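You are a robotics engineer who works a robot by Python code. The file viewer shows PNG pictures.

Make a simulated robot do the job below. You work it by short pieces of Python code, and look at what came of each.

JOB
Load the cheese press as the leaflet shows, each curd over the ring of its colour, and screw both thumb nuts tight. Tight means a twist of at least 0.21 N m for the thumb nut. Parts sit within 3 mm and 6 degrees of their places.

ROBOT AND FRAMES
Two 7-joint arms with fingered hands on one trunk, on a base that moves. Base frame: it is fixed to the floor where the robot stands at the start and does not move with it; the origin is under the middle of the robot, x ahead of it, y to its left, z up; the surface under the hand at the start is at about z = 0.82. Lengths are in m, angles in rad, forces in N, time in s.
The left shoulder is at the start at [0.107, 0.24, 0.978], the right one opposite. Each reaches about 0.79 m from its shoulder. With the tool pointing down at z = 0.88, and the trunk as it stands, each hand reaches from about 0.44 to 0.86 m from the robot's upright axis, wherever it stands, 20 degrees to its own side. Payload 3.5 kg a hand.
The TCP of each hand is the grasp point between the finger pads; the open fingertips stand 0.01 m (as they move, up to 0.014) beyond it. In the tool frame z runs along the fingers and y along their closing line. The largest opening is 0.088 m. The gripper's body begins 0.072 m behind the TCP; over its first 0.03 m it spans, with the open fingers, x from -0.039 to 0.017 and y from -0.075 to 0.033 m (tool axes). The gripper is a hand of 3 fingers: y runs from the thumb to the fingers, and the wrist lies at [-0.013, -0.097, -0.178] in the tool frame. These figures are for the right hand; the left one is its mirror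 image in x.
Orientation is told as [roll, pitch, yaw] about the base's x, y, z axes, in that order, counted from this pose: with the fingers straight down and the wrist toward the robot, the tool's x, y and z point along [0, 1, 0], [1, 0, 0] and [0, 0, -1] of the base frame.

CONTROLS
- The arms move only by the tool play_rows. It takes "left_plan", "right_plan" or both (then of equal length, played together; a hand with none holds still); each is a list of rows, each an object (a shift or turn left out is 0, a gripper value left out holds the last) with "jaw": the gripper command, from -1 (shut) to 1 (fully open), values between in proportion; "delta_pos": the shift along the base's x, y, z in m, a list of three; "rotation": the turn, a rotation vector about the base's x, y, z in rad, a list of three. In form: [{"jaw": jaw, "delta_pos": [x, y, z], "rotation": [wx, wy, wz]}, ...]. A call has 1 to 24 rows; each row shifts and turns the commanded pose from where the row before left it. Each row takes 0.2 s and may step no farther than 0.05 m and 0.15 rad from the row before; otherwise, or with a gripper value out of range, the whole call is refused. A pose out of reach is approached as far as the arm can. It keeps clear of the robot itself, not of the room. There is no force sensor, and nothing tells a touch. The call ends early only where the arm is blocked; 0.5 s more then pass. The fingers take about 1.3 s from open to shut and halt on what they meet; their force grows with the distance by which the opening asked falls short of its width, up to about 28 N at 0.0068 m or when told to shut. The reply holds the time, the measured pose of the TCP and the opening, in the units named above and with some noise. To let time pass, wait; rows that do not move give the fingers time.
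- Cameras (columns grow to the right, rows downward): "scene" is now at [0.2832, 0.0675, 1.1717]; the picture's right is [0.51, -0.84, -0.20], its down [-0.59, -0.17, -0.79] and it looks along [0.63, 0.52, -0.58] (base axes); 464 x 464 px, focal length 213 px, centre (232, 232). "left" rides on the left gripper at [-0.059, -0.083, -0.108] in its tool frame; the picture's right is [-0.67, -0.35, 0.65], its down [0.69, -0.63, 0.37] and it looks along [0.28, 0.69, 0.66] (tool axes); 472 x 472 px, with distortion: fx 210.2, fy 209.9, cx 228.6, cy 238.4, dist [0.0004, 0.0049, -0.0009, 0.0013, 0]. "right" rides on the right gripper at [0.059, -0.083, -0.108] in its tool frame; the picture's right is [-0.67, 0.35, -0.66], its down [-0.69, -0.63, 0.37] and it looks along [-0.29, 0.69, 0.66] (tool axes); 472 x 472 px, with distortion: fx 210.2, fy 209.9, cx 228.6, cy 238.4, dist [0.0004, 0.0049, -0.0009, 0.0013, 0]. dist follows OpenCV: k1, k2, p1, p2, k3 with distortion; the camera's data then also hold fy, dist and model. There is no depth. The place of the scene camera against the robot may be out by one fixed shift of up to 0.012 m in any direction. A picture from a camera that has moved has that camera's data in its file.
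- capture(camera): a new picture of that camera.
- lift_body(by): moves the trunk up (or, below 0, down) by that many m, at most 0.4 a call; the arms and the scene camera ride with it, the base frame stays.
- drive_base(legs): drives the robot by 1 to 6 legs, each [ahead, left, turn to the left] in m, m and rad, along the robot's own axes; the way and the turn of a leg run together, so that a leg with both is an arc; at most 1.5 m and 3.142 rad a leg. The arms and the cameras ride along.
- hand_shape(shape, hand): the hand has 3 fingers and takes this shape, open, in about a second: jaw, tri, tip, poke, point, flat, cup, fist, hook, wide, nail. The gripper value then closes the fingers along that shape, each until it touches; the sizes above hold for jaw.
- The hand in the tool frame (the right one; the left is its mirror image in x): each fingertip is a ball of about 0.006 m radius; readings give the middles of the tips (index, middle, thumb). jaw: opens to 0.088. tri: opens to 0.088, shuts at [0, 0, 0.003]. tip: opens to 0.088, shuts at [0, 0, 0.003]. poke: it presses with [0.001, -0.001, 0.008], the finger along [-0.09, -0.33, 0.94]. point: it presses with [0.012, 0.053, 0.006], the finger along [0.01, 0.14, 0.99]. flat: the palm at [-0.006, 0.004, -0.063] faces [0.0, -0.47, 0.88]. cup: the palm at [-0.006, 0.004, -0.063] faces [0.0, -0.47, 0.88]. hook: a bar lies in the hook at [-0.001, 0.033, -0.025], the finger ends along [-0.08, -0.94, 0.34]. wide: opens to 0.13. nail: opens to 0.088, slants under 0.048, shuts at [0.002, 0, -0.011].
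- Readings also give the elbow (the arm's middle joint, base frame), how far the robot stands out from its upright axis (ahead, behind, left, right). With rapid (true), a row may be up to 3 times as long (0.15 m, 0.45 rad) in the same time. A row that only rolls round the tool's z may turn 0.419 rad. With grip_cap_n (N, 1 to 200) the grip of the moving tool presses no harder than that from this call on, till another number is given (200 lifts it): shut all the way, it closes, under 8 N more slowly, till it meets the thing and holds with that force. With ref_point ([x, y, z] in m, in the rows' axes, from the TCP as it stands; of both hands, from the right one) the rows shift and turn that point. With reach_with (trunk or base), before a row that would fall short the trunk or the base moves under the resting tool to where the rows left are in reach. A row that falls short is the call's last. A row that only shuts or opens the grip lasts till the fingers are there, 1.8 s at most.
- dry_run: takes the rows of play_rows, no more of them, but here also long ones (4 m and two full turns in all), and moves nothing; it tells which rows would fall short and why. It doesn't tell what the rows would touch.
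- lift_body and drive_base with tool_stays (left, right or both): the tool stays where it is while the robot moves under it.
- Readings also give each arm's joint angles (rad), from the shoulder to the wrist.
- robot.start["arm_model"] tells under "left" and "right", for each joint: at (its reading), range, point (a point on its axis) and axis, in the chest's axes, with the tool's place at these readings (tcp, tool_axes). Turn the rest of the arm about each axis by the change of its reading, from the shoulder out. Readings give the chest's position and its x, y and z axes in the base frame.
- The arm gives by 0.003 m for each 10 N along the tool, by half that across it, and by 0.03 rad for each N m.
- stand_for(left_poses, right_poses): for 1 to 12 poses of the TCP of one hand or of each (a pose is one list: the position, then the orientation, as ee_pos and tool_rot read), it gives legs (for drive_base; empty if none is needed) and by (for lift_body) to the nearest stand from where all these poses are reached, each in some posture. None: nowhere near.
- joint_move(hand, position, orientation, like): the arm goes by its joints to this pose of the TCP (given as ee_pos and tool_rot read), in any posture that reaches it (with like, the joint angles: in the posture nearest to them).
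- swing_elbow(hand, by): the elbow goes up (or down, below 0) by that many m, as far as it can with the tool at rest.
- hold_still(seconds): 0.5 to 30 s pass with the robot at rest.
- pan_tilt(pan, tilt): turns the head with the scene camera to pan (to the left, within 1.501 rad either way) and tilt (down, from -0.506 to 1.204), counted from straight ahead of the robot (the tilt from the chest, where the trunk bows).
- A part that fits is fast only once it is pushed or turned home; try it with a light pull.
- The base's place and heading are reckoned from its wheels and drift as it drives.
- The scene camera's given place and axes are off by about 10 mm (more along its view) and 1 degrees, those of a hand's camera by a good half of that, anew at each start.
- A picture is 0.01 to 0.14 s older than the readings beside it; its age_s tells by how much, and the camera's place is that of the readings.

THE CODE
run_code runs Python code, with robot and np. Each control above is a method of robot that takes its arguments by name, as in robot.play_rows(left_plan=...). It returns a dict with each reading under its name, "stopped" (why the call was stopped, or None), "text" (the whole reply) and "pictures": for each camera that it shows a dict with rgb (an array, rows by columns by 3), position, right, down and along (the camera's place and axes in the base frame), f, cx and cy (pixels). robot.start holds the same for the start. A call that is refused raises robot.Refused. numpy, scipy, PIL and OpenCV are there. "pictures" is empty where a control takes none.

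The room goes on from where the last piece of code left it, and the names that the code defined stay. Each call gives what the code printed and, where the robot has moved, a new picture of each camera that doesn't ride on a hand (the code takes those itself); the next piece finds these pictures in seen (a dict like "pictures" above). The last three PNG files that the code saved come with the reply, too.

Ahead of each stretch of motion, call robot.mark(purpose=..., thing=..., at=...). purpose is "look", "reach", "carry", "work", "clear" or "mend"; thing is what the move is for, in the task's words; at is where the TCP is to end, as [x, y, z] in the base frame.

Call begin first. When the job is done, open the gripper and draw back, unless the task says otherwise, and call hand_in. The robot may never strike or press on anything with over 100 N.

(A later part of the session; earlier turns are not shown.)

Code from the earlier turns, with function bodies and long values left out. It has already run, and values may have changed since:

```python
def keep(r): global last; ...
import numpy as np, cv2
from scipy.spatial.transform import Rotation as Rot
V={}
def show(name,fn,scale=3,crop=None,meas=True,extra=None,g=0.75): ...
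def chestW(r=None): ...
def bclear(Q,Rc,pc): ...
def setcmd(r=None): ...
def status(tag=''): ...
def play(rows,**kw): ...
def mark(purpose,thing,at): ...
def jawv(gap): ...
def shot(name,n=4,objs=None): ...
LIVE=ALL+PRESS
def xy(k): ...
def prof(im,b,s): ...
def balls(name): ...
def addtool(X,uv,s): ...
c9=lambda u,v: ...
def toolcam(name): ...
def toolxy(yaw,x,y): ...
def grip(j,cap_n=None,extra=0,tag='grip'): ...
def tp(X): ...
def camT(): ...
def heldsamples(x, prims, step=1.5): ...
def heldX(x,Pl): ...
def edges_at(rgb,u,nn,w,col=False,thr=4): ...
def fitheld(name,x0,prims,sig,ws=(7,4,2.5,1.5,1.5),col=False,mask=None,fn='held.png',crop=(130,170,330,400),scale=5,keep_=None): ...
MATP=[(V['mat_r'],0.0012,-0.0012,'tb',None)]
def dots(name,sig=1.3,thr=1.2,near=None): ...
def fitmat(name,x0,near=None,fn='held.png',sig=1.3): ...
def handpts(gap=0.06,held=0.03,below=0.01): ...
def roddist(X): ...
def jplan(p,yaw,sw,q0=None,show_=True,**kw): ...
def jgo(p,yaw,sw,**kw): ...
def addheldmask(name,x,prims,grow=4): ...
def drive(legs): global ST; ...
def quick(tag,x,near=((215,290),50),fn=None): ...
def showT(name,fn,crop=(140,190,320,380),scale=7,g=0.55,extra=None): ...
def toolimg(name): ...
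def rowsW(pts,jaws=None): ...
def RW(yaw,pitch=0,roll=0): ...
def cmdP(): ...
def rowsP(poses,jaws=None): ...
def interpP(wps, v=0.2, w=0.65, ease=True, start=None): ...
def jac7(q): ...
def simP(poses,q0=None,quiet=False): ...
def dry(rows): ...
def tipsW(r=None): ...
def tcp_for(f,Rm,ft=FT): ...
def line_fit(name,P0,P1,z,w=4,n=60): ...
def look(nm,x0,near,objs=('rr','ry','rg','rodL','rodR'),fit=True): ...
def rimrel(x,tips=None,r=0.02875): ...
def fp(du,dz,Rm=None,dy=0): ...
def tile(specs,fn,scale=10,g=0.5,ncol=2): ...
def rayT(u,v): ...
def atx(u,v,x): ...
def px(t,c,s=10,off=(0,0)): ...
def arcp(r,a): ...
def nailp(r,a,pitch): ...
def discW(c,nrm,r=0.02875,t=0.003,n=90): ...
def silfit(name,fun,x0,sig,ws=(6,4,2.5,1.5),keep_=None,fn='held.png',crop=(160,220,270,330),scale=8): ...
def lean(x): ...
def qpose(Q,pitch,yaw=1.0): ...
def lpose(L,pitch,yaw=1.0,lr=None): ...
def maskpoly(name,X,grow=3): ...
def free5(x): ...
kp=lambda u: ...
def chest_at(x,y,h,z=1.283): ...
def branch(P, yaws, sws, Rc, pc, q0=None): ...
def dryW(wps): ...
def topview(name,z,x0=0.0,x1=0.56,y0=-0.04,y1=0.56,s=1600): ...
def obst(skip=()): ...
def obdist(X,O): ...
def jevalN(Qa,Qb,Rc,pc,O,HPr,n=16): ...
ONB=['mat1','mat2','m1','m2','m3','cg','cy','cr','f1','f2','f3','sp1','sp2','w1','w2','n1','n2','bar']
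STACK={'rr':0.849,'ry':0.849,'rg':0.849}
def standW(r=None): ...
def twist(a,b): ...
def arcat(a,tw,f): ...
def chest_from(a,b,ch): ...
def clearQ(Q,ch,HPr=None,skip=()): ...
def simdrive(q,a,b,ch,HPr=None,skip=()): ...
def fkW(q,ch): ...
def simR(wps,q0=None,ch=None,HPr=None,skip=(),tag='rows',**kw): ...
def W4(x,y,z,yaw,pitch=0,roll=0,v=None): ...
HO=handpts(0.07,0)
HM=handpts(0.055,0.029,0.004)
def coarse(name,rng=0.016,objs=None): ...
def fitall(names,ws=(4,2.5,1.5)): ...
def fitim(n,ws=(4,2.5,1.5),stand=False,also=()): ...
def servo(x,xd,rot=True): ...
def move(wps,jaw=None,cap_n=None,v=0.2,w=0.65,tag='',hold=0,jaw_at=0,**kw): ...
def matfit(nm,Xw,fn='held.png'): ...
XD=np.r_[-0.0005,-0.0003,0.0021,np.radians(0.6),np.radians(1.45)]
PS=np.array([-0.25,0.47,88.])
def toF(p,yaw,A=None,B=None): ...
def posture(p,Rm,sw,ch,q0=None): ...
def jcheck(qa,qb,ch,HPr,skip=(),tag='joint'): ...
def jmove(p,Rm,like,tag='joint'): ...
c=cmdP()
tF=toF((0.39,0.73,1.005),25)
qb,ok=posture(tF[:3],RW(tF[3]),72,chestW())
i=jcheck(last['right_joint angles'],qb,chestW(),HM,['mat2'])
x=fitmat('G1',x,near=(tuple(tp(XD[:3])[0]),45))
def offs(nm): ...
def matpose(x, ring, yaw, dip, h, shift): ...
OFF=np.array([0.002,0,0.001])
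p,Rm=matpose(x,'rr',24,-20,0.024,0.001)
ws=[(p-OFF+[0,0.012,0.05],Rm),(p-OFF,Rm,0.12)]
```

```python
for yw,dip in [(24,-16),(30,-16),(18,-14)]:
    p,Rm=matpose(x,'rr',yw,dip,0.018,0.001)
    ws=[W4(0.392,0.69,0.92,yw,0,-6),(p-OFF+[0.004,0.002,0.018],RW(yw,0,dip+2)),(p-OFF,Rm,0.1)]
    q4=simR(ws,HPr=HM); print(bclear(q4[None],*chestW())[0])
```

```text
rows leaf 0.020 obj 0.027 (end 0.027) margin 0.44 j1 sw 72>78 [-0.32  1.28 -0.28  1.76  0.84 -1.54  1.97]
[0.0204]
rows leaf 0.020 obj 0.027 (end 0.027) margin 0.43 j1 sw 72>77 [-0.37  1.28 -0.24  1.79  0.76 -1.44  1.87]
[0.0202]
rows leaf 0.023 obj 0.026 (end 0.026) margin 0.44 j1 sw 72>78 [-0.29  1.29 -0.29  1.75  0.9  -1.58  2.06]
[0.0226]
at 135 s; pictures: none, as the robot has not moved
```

```python
yw,dip=20,-15
p,Rm=matpose(x,'rr',yw,dip,0.017,0.0005)
ws=[W4(0.392,0.69,0.92,yw,0,-6),(p-OFF+[0.004,0.002,0.018],RW(yw,0,dip+2),0.15),(p-OFF,Rm,0.1)]
move(ws,v=0.2)
def matlook(nm,x,ring):
    shot(nm,n=3,objs=['rr','ry','rg','rodL','rodR']); x=fitmat(nm,x,near=(tuple(tp(XD[:3])[0]),45),fn=None); addheldmask(nm,x,MATP); fitim(nm,(5,3,2,1.5))
    pt,Rt=toolimg(nm); c=pt+Rt@(x[:3]+[0,0,0.0007]); print('mat centre - ring mm',((c-np.r_[xy(ring),V['ring_z1']])*1000).round(1),'offs',offs(nm)); show(nm,'look.png',4,(90,170,320,400)); return x,c
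x,c=matlook('G2',x,'rr')
```

```text
t 136.6 tcp [0.3701 0.6713 0.8664] yaw 20.3 err mm [-1.  -0.8 -0.4] mrad [-2. -4. -1.] gap 0.0534 q [-0.31  1.26 -0.27  1.74  0.86 -1.57  2.02] sw 79 clr 0.021 
mat mm [-0.98  0.79  1.98] tilt deg [0.9 3.7] n 50 res 0.08 miss 3
{'G2': (891, 0.24)}
mat centre - ring mm [-1.7 -0.3 15.7] offs (array([ 0.0003, -0.0006, -0.0003]), array([-0.0024, -0.0039,  0.001 ]))
at 137 s; pictures: scene, look.png
```

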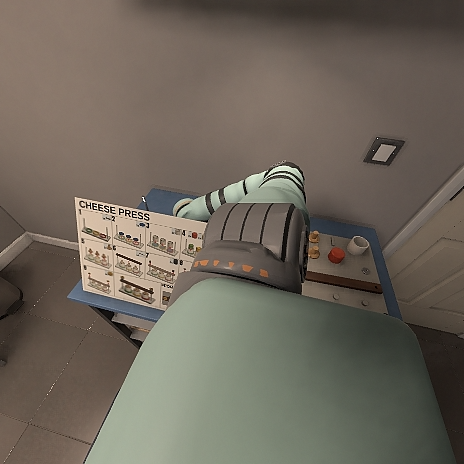

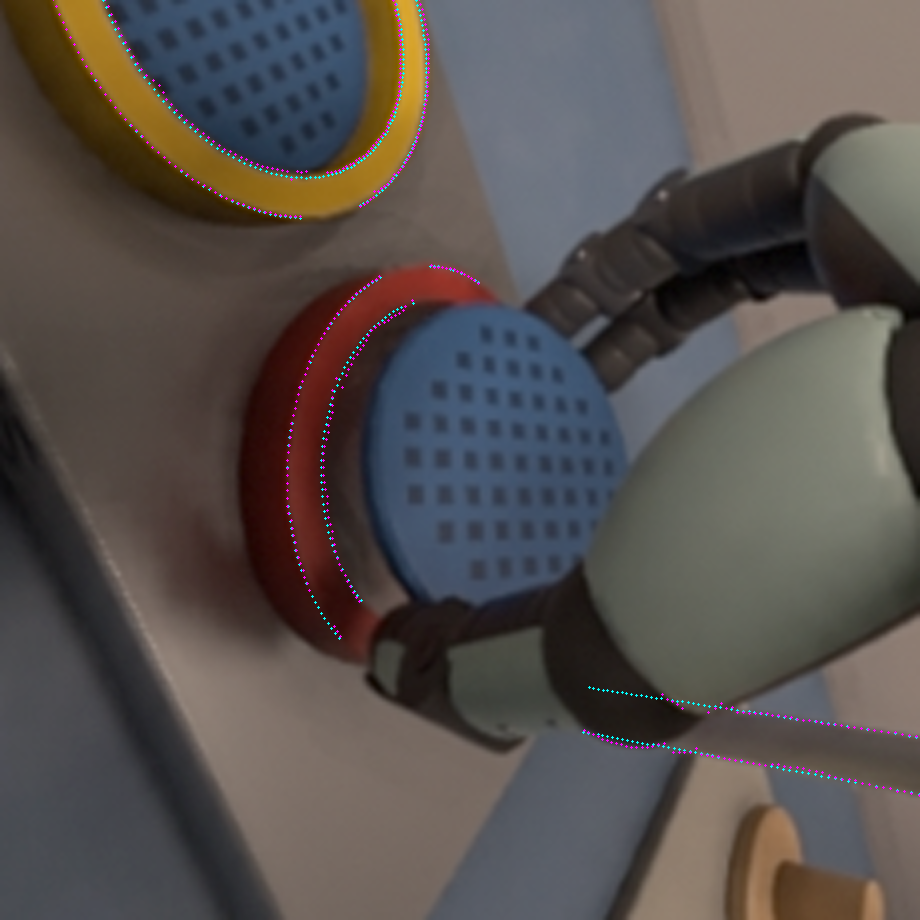

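```python
p0,R0_=cmdP(); d=np.array([0.0015,0.0008,-0.0079])
play(rowsP([(p0+d*[1,1,0.6],R0_),(p0+d,R0_),(p0+d,R0_)])); status()
x,c=matlook('G3',x,'rr'); e=(c-np.r_[xy('rr'),V['ring_z1']])[:2]-[-0.0002,0.00055]
if np.linalg.norm(e)>0.0006: play(rowsP([(p0+d-np.r_[e,0],R0_)]))
grip(jawv(0.068))
mark('clear','blue mat',[0.39,0.69,0.92])
p0,R0_=cmdP(); move([(p0+[0.003,0.003,0.02],R0_),W4(0.392,0.695,0.925,22,0,-4)],v=0.15)
shot('G4',objs=['rr','ry','rg','rodL','rodR']); fitim('G4',(5,3,2,1.5)); show('G4','look.png',4,(60,200,290,430),meas=False)
```

```text
t 137.4 tcp [0.3727 0.6715 0.8601] yaw 20.3 err mm [ 0.1 -1.4  1.2] mrad [-2. -4. -1.] gap 0.0534 q [-0.29  1.25 -0.28  1.72  0.84 -1.55  2.  ] sw 80 clr 0.021 
mat mm [-1.    0.81  2.  ] tilt deg [0.9 3.6] n 50 res 0.08 miss 2
{'G3': (858, 0.21)}
mat centre - ring mm [0.  0.3 8.6] offs (array([ 0.0005, -0.0008,  0.0005]), array([ 0.0004, -0.0038,  0.0028]))
grip t 138.7 tcp [0.3727 0.6715 0.8602] yaw 20.3 err mm [ 0.1 -1.4  1.3] mrad [-2. -4. -1.] gap 0.0684 q [-0.29  1.25 -0.28  1.72  0.84 -1.55  2.  ] sw 80 clr 0.021 
   tips [[0.0068, 0.0399, 0.0037], [-0.0107, 0.0404, 0.0032], [-0.0005, -0.0398, 0.0022]]
 t 140.0 tcp [0.3926 0.6947 0.9276] yaw 22.2 err mm [ 0.6 -0.3  2.6] mrad [-2. -1. -4.] gap 0.0689 q [-0.59  1.45  0.01  1.8   0.92 -1.18  1.94] sw 70 clr 0.060 
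{'G4': (1059, 0.3)}
at 140 s; pictures: scene, look.png
```

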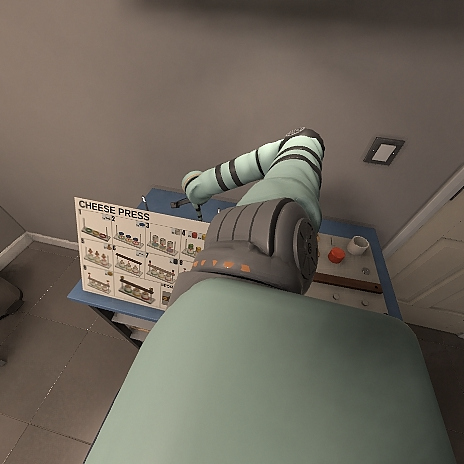

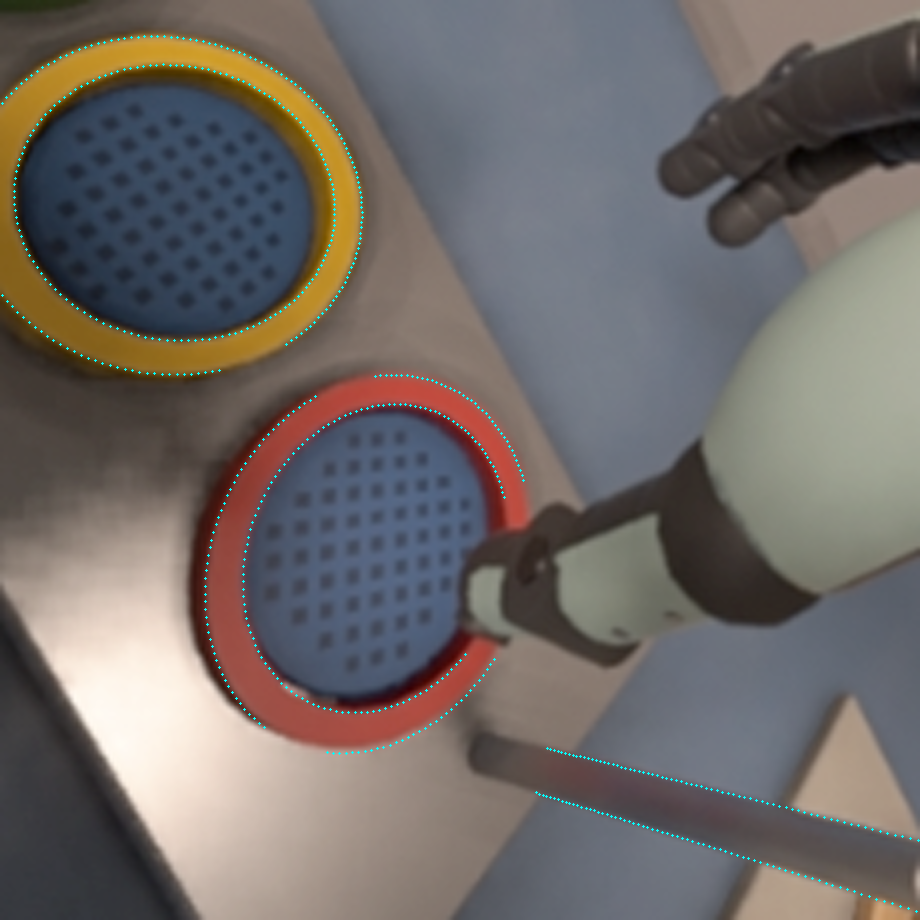

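```python
def matcheck(nm,ring):
    x=matfit(nm,np.r_[xy(ring),0.841],fn=None); pt,Rt=toolimg(nm); n_=Rt@Rot.from_rotvec([x[3],x[4],0]).as_matrix()@[0,0,-1]; print(ring,'mat - ring',((pt+Rt@x[:3])-np.r_[xy(ring),0]).round(4),'normal',n_.round(3))
matcheck('G4','rr'); matcheck('G4','ry'); STACK['rr']=0.849
S1=standW(); m1=np.r_[xy('mat1'),0.8388]
for F in [(-0.40,0.49,40),(-0.42,0.52,45),(-0.45,0.54,45),(-0.44,0.50,50),(-0.40,0.55,35)]:
    F=np.array(F,float); print('F',F)
    q1=simR([W4(0.40,0.76,1.005,25)],HPr=HO); ch=simdrive(q1,S1,F,chestW(),HO)
    for yw in [-20,10]:
        q2=simR([W4(0.125,0.36,0.91,yw),W4(*m1[:2],0.87,yw),W4(*m1[:2],0.841,yw)],q1,ch,HO,['mat1'])
```

```text
mat mm [ -9.5  -25.54  89.88] tilt deg [0.2 4.5] n 52 res 0.07 miss 2
rr mat - ring [0.0012 0.0001 0.8387] normal [ 0.005 -0.007  1.   ]
mat mm [70.41  3.79 84.82] tilt deg [-0.1  4.2] n 57 res 0.06 miss 0
ry mat - ring [0.     0.0001 0.8382] normal [-0.001 -0.003  1.   ]
F [-0.4   0.49 40.  ]
rows leaf 0.057 obj 0.052 (end 0.120) margin 0.57 j1 sw 70>71 [-0.5   1.61  0.1   1.75  1.18 -1.17  1.81]
drive [-0.05   0.143 -0.84 ] leaf 0.070 obj 0.020 corner -0.032 end tcp [0.25  0.195 1.005]
rows leaf 0.077 obj 0.020 (end 0.020) margin 0.39 j4 sw 72>103 [ 0.01  1.   -0.59  1.96  0.69 -1.76  2.37]
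rows leaf 0.130 obj 0.015 (end 0.015) margin 0.39 j4 sw 72>96 [-0.15  1.07 -0.47  1.98  0.49 -1.22  1.71]
F [-0.42  0.52 45.  ]
rows leaf 0.057 obj 0.052 (end 0.120) margin 0.57 j1 sw 70>71 [-0.5   1.61  0.1   1.75  1.18 -1.17  1.81]
drive [-0.023  0.175 -0.752] leaf 0.053 obj 0.025 corner -0.037 end tcp [0.254 0.283 1.005]
rows leaf 0.077 obj 0.020 (end 0.020) margin 0.40 j4 sw 72>92 [-0.19  1.1  -0.44  1.97  0.67 -1.61  2.34]
rows leaf 0.130 obj 0.015 (end 0.015) margin 0.42 j4 sw 71>86 [-0.37  1.14 -0.3   1.96  0.46 -1.06  1.7 ]
F [-0.45  0.54 45.  ]
rows leaf 0.057 obj 0.052 (end 0.120) margin 0.57 j1 sw 70>71 [-0.5   1.61  0.1   1.75  1.18 -1.17  1.81]
drive [-0.017  0.211 -0.752] leaf 0.036 obj 0.031 corner -0.037 end tcp [0.224 0.303 1.005]
rows leaf 0.077 obj 0.020 (end 0.020) margin 0.50 j4 sw 72>90 [-0.2   1.13 -0.39  1.88  0.67 -1.48  2.23]
rows leaf 0.130 obj 0.015 (end 0.015) margin 0.53 j4 sw 72>84 [-0.37  1.16 -0.25  1.86  0.51 -0.94  1.58]
F [-0.44  0.5  50.  ]
rows leaf 0.057 obj 0.052 (end 0.120) margin 0.57 j1 sw 70>71 [-0.5   1.61  0.1   1.75  1.18 -1.17  1.81]
drive [-0.042  0.187 -0.665] leaf 0.037 obj 0.028 corner -0.037 end tcp [0.252 0.322 1.005]
rows leaf 0.077 obj 0.020 (end 0.020) margin 0.43 j4 sw 71>89 [-0.24  1.13 -0.4   1.94  0.69 -1.59  2.38]
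rows leaf 0.125 obj 0.015 (end 0.015) margin 0.45 j4 sw 71>84 [-0.43  1.14 -0.25  1.94  0.46 -1.05  1.74]
F [-0.4   0.55 35.  ]
rows leaf 0.057 obj 0.052 (end 0.120) margin 0.57 j1 sw 70>71 [-0.5   1.61  0.1   1.75  1.18 -1.17  1.81]
drive [-0.002  0.171 -0.927] leaf 0.070 obj 0.020 corner -0.033 end tcp [0.222 0.199 1.005]
rows leaf 0.077 obj 0.020 (end 0.020) margin 0.43 j4 sw 72>100 [-0.04  1.04 -0.53  1.94  0.64 -1.6   2.21]
rows leaf 0.130 obj 0.015 (end 0.015) margin 0.44 j4 sw 72>92 [-0.19  1.1  -0.42  1.93  0.5  -1.06  1.55]
at 140 s; pictures: none, as the robot has not moved
```

```python
lib13='''
def godrive(B,HPr=None,skip=(),lim=0.025):
    B=np.array(B,float); q=np.array(last['right_joint angles']); a=standW(); ch=chestW(); tw=twist(a,B); o=np.array([[x[0] for x in clearQ(q[None],chest_from(a,arcat(a,tw,f),ch),HPr,skip)[:2]] for f in np.linspace(0,1,15)])
    print('drive',tw.round(3),o.min(0).round(3)); assert o[:,0].min()>lim and o[:,1].min()>0.012
    drive([[float(v) for v in tw]]); assert not last['stopped'],last['text']
def locate(nm,held=None,objs=None,rng=0.018,fn='look.png'):
    shot(nm,n=3,objs=objs)
    if held is not None: held(nm)
    coarse(nm,rng); fitim(nm,(6,4,2.5,1.5),True); print('stand',standW(),'offs',offs(nm)[0]); show(nm,fn,2)
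'''
open('lib13.py','w').write(lib13); exec(lib13)
mark('reach','blue mat',m1+[0,0,0.002])
move([W4(0.40,0.76,1.005,25)],v=0.2,jaw=jawv(0.070),cap_n=10)
FA=np.array([-0.42,0.52,45.]); godrive(FA,HO); locate('H1')
```

```text
t 141.3 tcp [0.3994 0.7604 1.0071] yaw 25.1 err mm [-0.6  0.4  2.1] mrad [-1. -1. -2.] gap 0.0702 q [-0.55  1.61  0.14  1.76  1.17 -1.16  1.81] sw 71 clr 0.069 
drive [-0.023  0.175 -0.752] [0.052 0.028]
robot [-0.4234  0.5222] 45.1 
drove t 144.2 tcp [0.2537 0.2903 1.0066] yaw -17.5 err mm [3.  4.5 1.6] mrad [-5. -1. -8.] gap 0.0702 q [-0.55  1.61  0.14  1.76  1.17 -1.16  1.81] sw 71 clr 0.151 
coarse 0.0 -13.5 3.75
{'H1': (575, 0.18)}
stand [-0.4225  0.5211 44.1768] offs [0.0045 0.0037 0.0014]
at 144 s; pictures: scene, look.png
```

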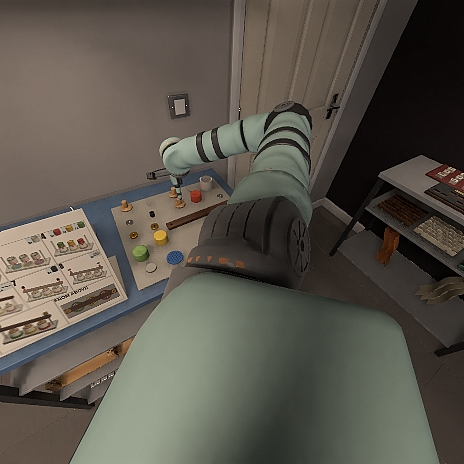

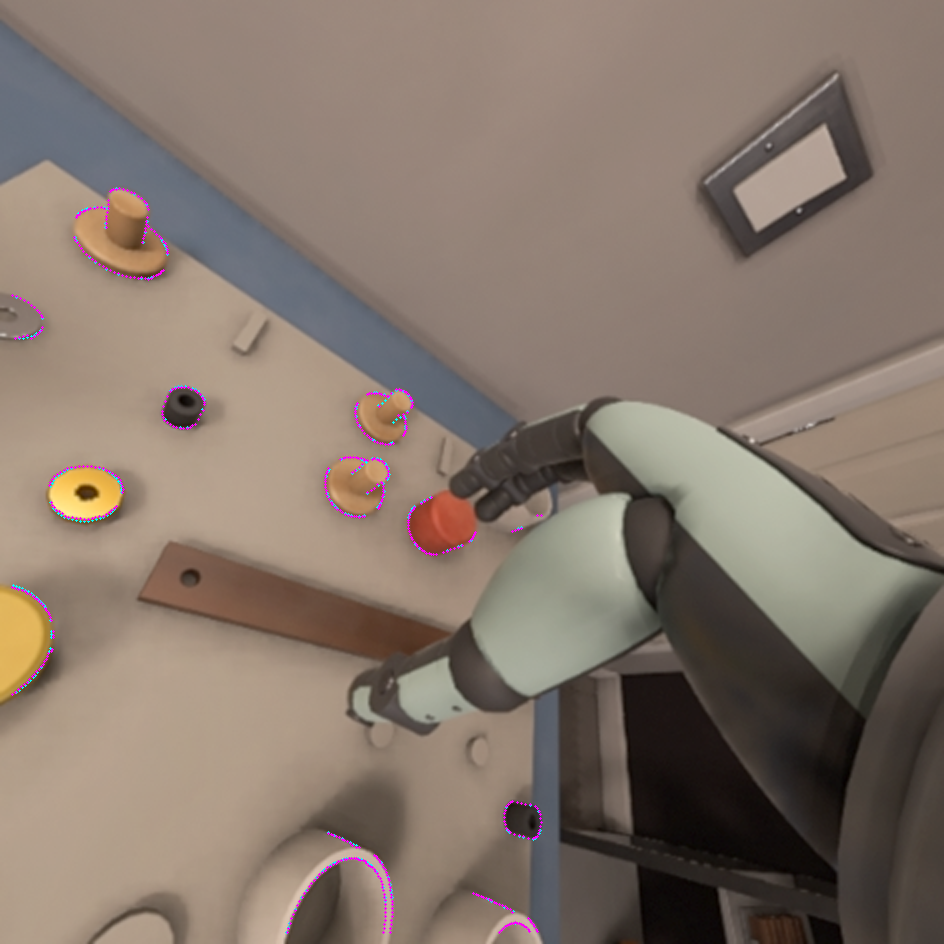

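```python
OFF=offs('H1')[0]; yw=-5
ws=[W4(0.135,0.362,0.92,yw),W4(*(m1[:2]-OFF[:2]),0.875,yw,-0.6,-1.5),W4(*(m1[:2]-OFF[:2]),0.852-OFF[2],yw,-0.6,-1.5,v=0.1)]
simR(ws,HPr=HO,skip=['mat1'])
move(ws,v=0.2); shot('H2'); fitim('H2',(6,4,2.5,1.5)); x=matfit('H2',m1); print(last['right_fingertips'],toolimg('H2')[0]); show('H2','look.png',2)
```

```text
rows leaf 0.110 obj 0.021 (end 0.021) margin 0.40 j4 sw 71>89 [-0.3   1.14 -0.37  2.02  0.54 -1.39  2.04]
 t 146.3 tcp [0.1101 0.38   0.8525] yaw -4.4 err mm [3.  5.2 1.9] mrad [ -4.   0. -11.] gap 0.0702 q [-0.29  1.14 -0.37  2.02  0.54 -1.39  2.04] sw 89 clr 0.109 
{'H2': (675, 0.3)}
mat mm [-1.67 -0.45 12.34] tilt deg [0.8 1.5] n 56 res 0.07 miss 0
[[0.0068, 0.0399, 0.0037], [-0.009, 0.0413, 0.003], [0.0003, -0.0426, 0.0027]] [0.1122 0.38   0.852 ]
at 146 s; pictures: scene, held.png, look.png
```

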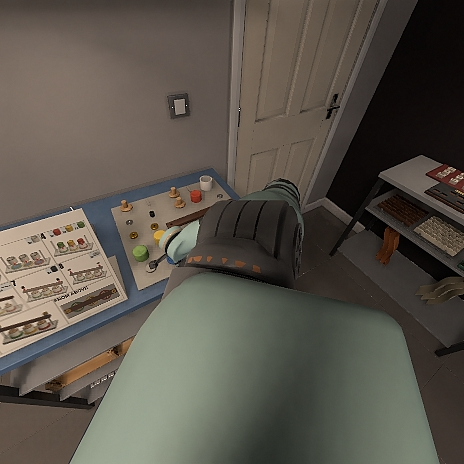

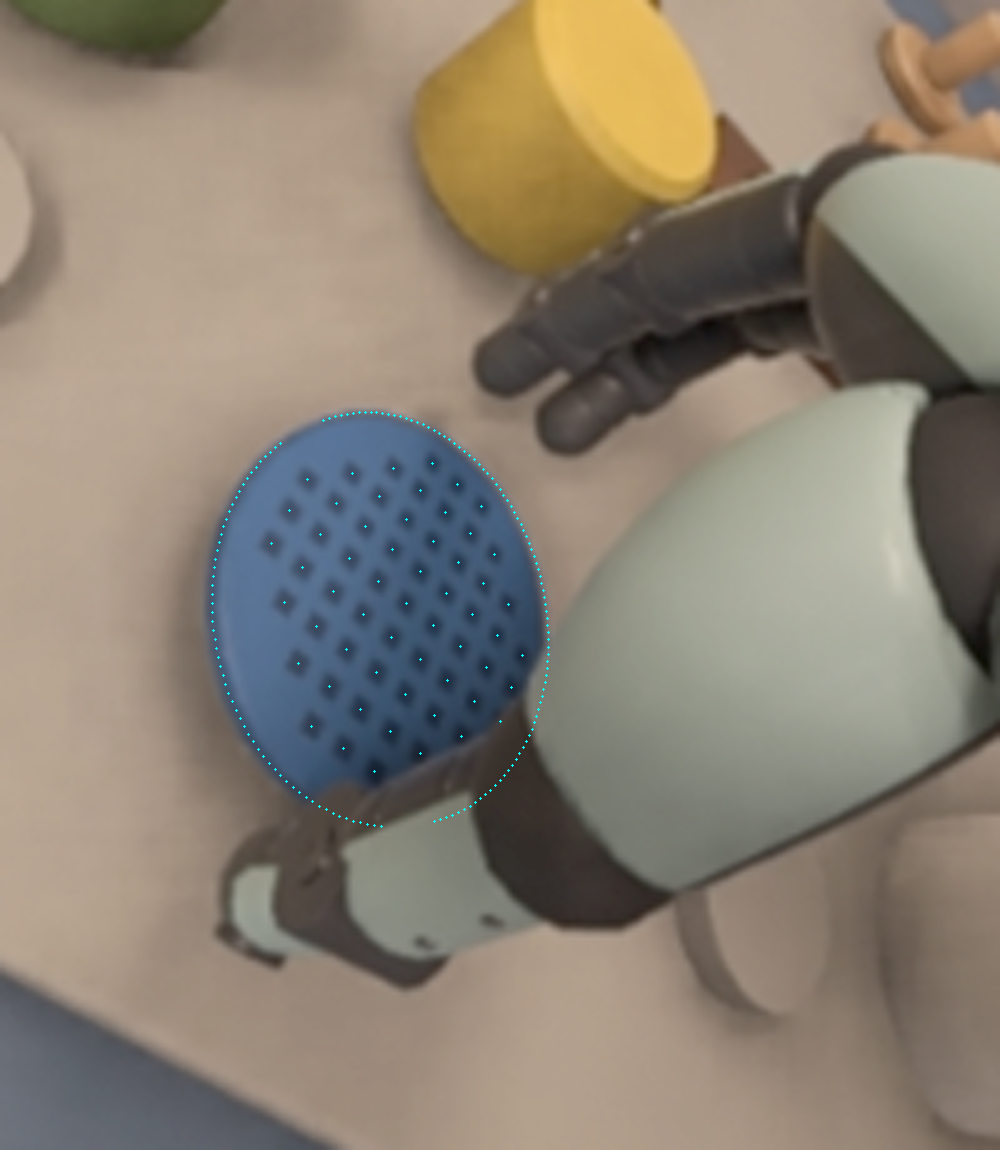

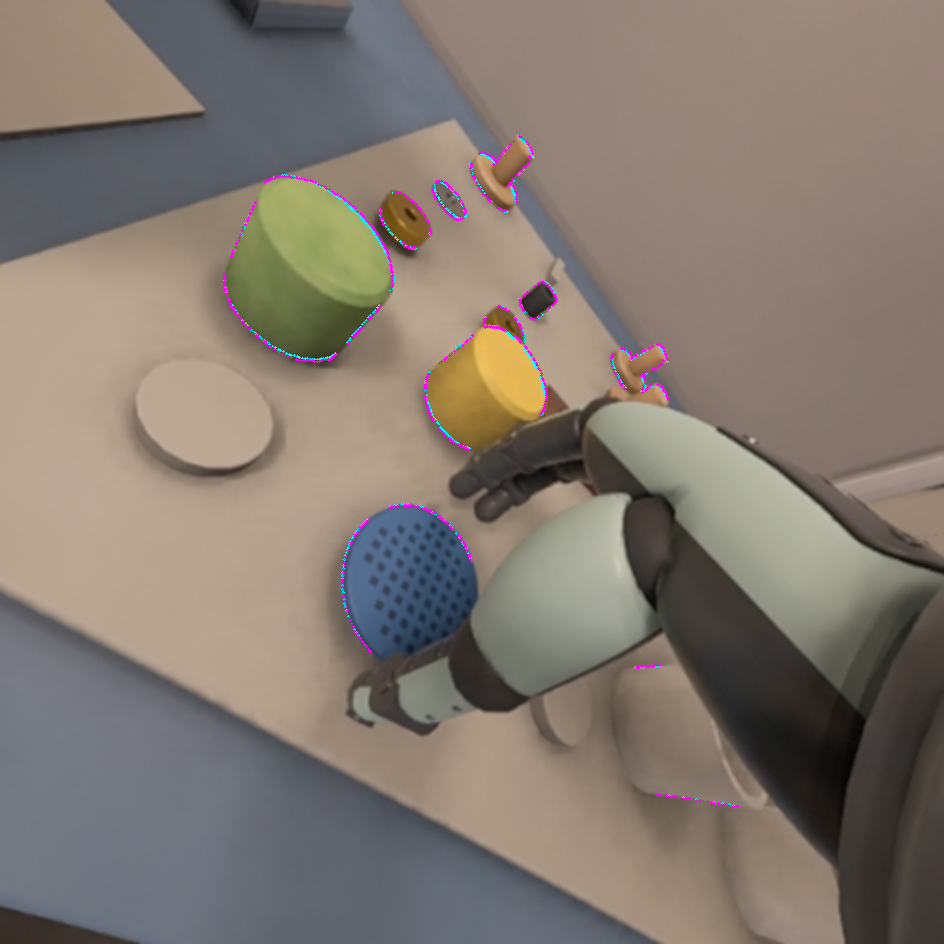

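```python
XD=np.r_[-0.0008,0.0002,0.0014,np.radians(0.7),np.radians(1.5)]
p,Rm=servo(x,XD); p0,_=cmdP()
play(rowsP([(p0+(p-p0)*[0.8,0.8,0.6],Rm),(p,Rm),(p,Rm)])); status()
shot('H3',n=6); x=fitmat('H3',XD,near=(tuple(tp(XD[:3])[0]),45))
for hov,yw in [((0.385,0.82,1.005),40),((0.39,0.80,1.005),35)]:
    tF=toF(hov,yw); print(tF)
    q3=simR([W4(*m1[:2],0.89,-5),W4(*tF)],HPr=HM,skip=['mat1']); ch2=simdrive(q3,standW(),PS,chestW(),HM,['mat1'])
    q4=simR([W4(0.38,0.835,0.92,yw,0,8),W4(*xy('rg'),0.858,yw,0,15)],q3,ch2,HM); print('   end clr',bclear(q4[None],*ch2)[0])
```

```text
t 147.2 tcp [0.11   0.3781 0.8408] yaw -4.5 err mm [3.5 4.4 1.1] mrad [-6.  1. -9.] gap 0.0702 q [-0.28  1.12 -0.39  1.99  0.51 -1.36  2.03] sw 90 clr 0.106 
mat mm [-0.73  0.04  1.76] tilt deg [0.6 1.4] n 51 res 0.07 miss 2
[ 0.278   0.334   1.005  -3.8232]
rows leaf 0.109 obj 0.027 (end 0.134) margin 0.40 j4 sw 89>78 [-0.17  1.56 -0.13  1.68  1.18 -1.08  1.5 ]
drive [ 0.024 -0.183  0.765] leaf 0.042 obj 0.019 corner -0.032 end tcp [0.385 0.82  1.005]
rows leaf 0.046 obj 0.022 (end 0.022) margin 0.86 j4 sw 79>91 [-0.05  1.14 -0.27  1.34  0.89 -0.65  1.3 ]
   end clr [0.0461]
[ 0.2677  0.3161  1.005  -8.8232]
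rows leaf 0.109 obj 0.027 (end 0.137) margin 0.40 j4 sw 89>75 [-0.29  1.59 -0.06  1.72  1.17 -1.11  1.63]
drive [ 0.024 -0.183  0.765] leaf 0.044 obj 0.018 corner -0.032 end tcp [0.39  0.8   1.005]
rows leaf 0.041 obj 0.023 (end 0.023) margin 0.82 j4 sw 78>92 [-0.05  1.12 -0.26  1.36  0.81 -0.73  1.47]
   end clr [0.0414]
at 147 s; pictures: scene, held.png
```

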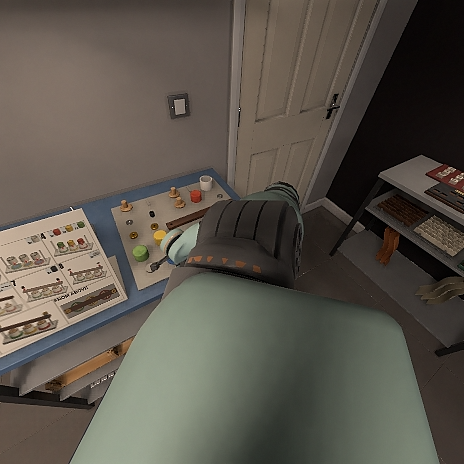

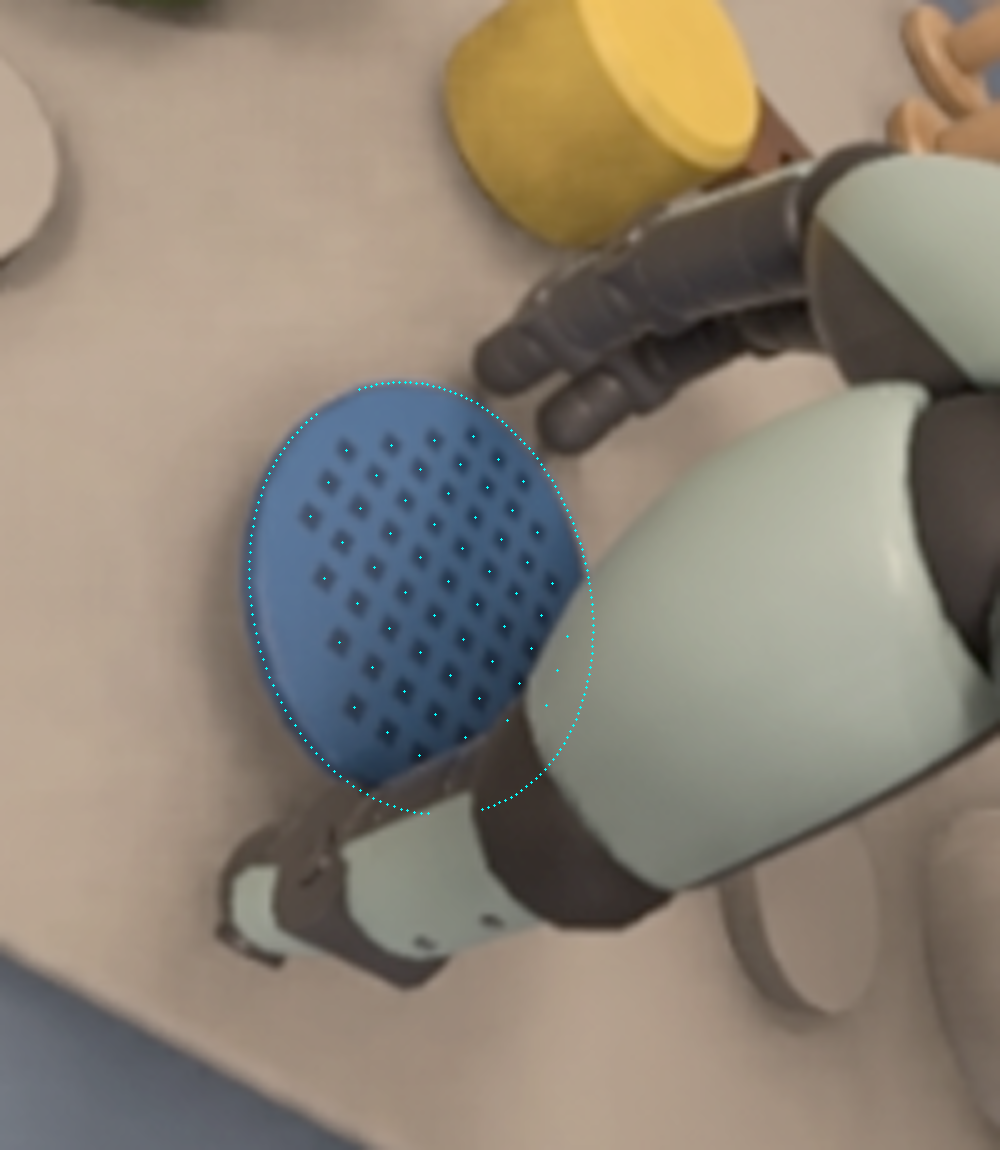

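```python
NEAR=(tuple(tp(XD[:3])[0]),45)
grip(jawv(0.050),2.5)
shot('H4',n=2); x=fitmat('H4',x,near=NEAR,fn=None)
assert 0.0006<x[2]<0.0025 and abs(x[3])<0.06 and abs(x[4]-0.025)<0.06
mark('carry','blue mat',np.r_[xy('rg'),0.86]); ONB.remove('mat1'); LIVE.remove('mat1')
tF=toF((0.385,0.82,1.005),40); c=cmdP()
move([(c[0]+[0,0,0.045],c[1],0.13),W4(*(tF[:3]-OFF),tF[3])],v=0.22)
shot('H5',n=1); x=fitmat('H5',x,near=NEAR,fn=None); assert -0.001<x[2]<0.003 and abs(x[3])<0.1 and abs(x[4])<0.2
godrive(PS,HM)
def hm(nm):
    global x
    x=fitmat(nm,x,near=NEAR,fn=None); addheldmask(nm,x,MATP)
locate('I1',hm)
```

```text
grip t 148.3 tcp [0.11   0.3781 0.8409] yaw -4.4 err mm [3.5 4.4 1.2] mrad [ -6.   1. -11.] gap 0.0546 q [-0.28  1.12 -0.39  1.99  0.51 -1.37  2.03] sw 90 clr 0.106 
   tips [[0.0051, 0.0344, 0.0022], [-0.0093, 0.0339, 0.0032], [0.0003, -0.0324, 0.0032]]
mat mm [-1.02  1.13  1.59] tilt deg [0.8 1.6] n 50 res 0.07 miss 1
 t 150.4 tcp [0.2783 0.3358 1.0041] yaw -3.4 err mm [4.8 5.5 0.5] mrad [-0. -5. -7.] gap 0.0546 q [-0.18  1.56 -0.14  1.68  1.18 -1.08  1.5 ] sw 77 clr 0.126 
mat mm [-1.42  1.03  1.77] tilt deg [0.7 1.9] n 49 res 0.06 miss 2
drive [ 0.024 -0.183  0.765] [0.041 0.018]
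robot [-0.2432  0.4627] 86.8 
drove t 153.0 tcp [0.3907 0.8053 1.0064] yaw 39.1 err mm [-7.5 11.7  2.8] mrad [-2. -6. -5.] gap 0.0544 q [-0.18  1.56 -0.13  1.68  1.18 -1.08  1.5 ] sw 77 clr 0.062 
mat mm [-1.5   1.32  1.92] tilt deg [0.7 2.1] n 50 res 0.06 miss 2
coarse -3.0 7.5 4.24
{'I1': (654, 0.21)}
stand [-0.2424  0.4639 87.4147] offs [-0.0078  0.011   0.0021]
at 153 s; pictures: scene, look.png
```

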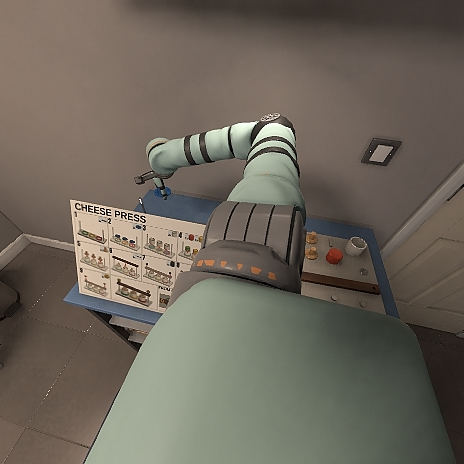

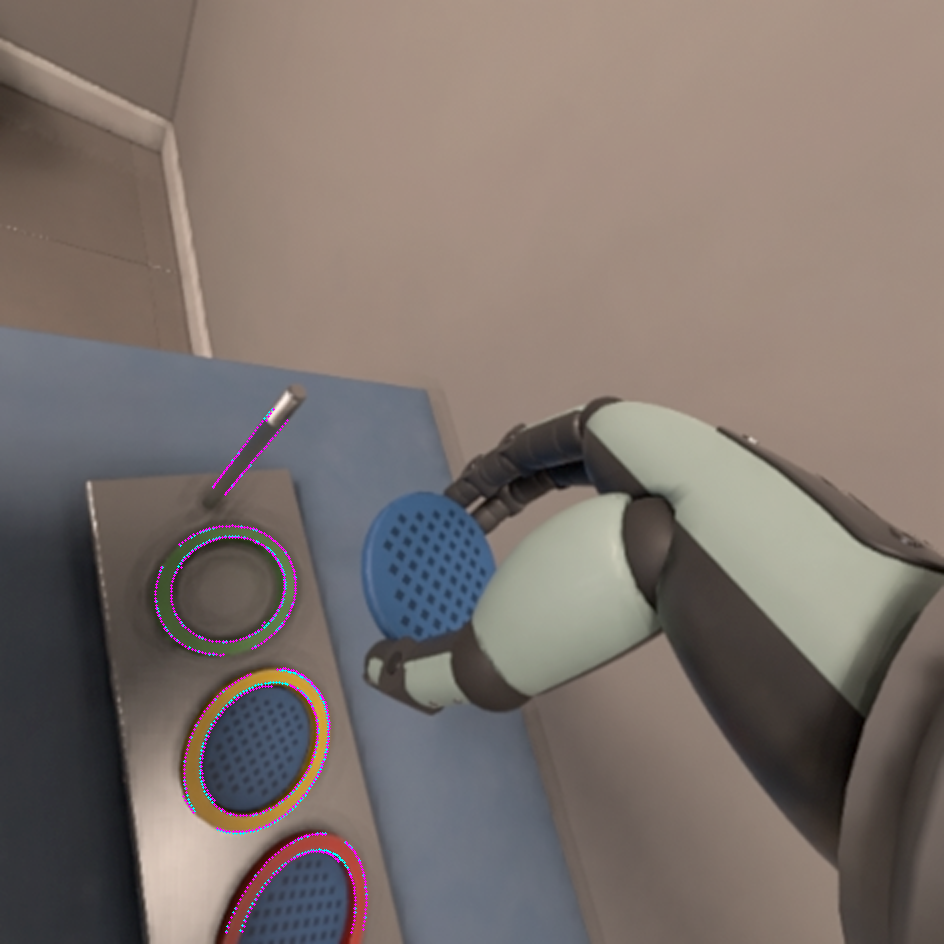

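```python
setcmd(); OFF=offs('I1')[0]; print(offs('I1'))
yw,dip=40,16
p,Rm=matpose(x,'rg',yw,dip,0.017,0.0005)
ws=[W4(0.38,0.832,0.92,yw,0,7),(p-OFF+[0.001,-0.001,0.015],RW(yw,0,dip-3),0.15),(p-OFF,Rm,0.1)]
simR(ws,HPr=HM)
move(ws,v=0.2); x,c=matlook('I2',x,'rg')
```

```text
(array([-0.0001, -0.0006, -0.0007]), array([ 0.0006, -0.0011,  0.0022]))
rows leaf 0.049 obj 0.022 (end 0.022) margin 0.85 j4 sw 79>92 [-0.03  1.14 -0.27  1.37  0.87 -0.71  1.34]
 t 154.7 tcp [0.3691 0.841  0.8667] yaw 39.7 err mm [-0.2  0.1 -2.5] mrad [-2.  3.  1.] gap 0.0535 q [-0.04  1.14 -0.26  1.38  0.86 -0.7   1.34] sw 92 clr 0.049 
mat mm [-1.96  1.33  1.97] tilt deg [0.6 2.5] n 49 res 0.06 miss 3
{'I2': (546, 0.2)}
mat centre - ring mm [ 0.2 -0.4 15.3] offs (array([-0.0005, -0.0003, -0.0023]), array([0.0014, 0.0008, 0.0004]))
at 155 s; pictures: scene, look.png
```

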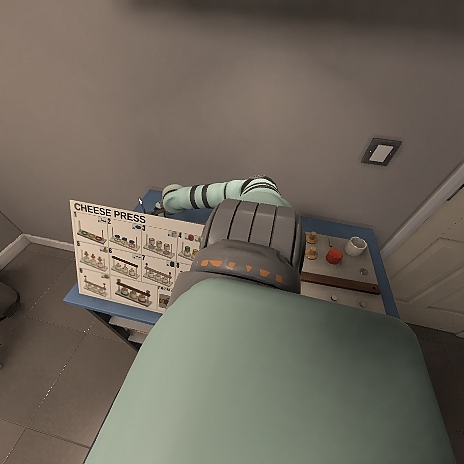

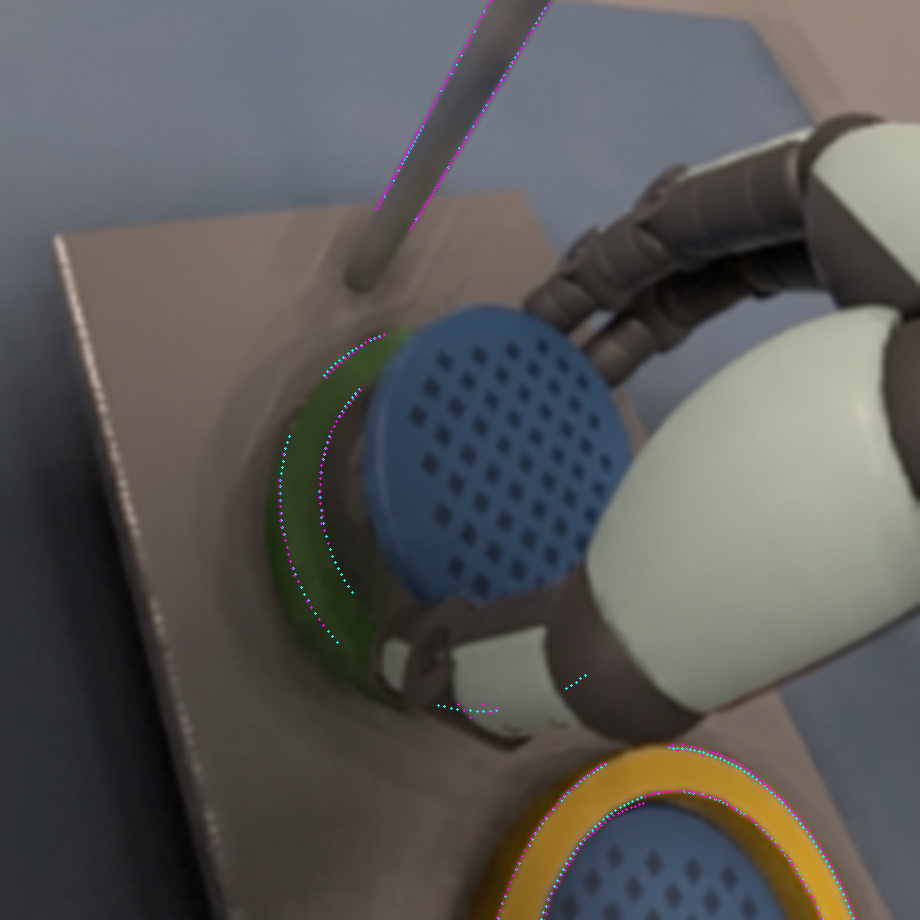

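```python
p0,R0_=cmdP(); d=np.array([0.0001,0.0,-0.0072])
play(rowsP([(p0+d*[1,1,0.6],R0_),(p0+d,R0_),(p0+d,R0_)])); status()
x,c=matlook('I3',x,'rg'); e=(c-np.r_[xy('rg'),V['ring_z1']])[:2]-[0.0003,-0.0004]
if np.linalg.norm(e)>0.0006: play(rowsP([(p0+d-np.r_[e,0],R0_)]))
grip(jawv(0.068))
mark('clear','blue mat',[0.385,0.82,0.925])
p0,R0_=cmdP(); move([(p0+[0.002,-0.003,0.02],R0_),W4(0.385,0.82,0.925,36,0,3)],v=0.15)
shot('I4',objs=['rr','ry','rg','rodL','rodR']); fitim('I4',(5,3,2,1.5)); show('I4','look.png',4,(60,200,290,430),meas=False); matcheck('I4','rg')
```

```text
t 155.4 tcp [0.3709 0.8411 0.8617] yaw 39.8 err mm [ 1.5  0.2 -0.3] mrad [-3.  1. -0.] gap 0.0534 q [-0.03  1.12 -0.27  1.35  0.85 -0.69  1.33] sw 92 clr 0.046 
mat mm [-1.88  1.23  1.89] tilt deg [0.5 2.3] n 49 res 0.05 miss 2
{'I3': (551, 0.23)}
mat centre - ring mm [0.9 0.1 8.6] offs (array([ 0.0002,  0.0002, -0.0018]), array([ 0.004 , -0.0012, -0.0001]))
grip t 157.2 tcp [0.3696 0.8392 0.8598] yaw 39.7 err mm [ 0.8 -1.2 -2.2] mrad [-1.  1.  1.] gap 0.068 q [-0.04  1.12 -0.26  1.36  0.85 -0.69  1.33] sw 93 clr 0.046 
   tips [[0.0049, 0.0405, 0.0028], [-0.0093, 0.0407, 0.003], [0.0005, -0.0402, 0.0031]]
 t 158.5 tcp [0.3884 0.8194 0.9247] yaw 36.2 err mm [ 3.4 -0.6 -0.3] mrad [-9.  3. -4.] gap 0.068 q [-0.08  1.29 -0.21  1.55  0.95 -1.05  1.52] sw 88 clr 0.060 
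{'I4': (748, 0.22)}
mat mm [22.59 -0.44 86.03] tilt deg [ 0.2 -2.8] n 57 res 0.06 miss 0
rg mat - ring [0.0001 0.0005 0.8393] normal [ 0.001 -0.006  1.   ]
at 158 s; pictures: scene, look.png
```

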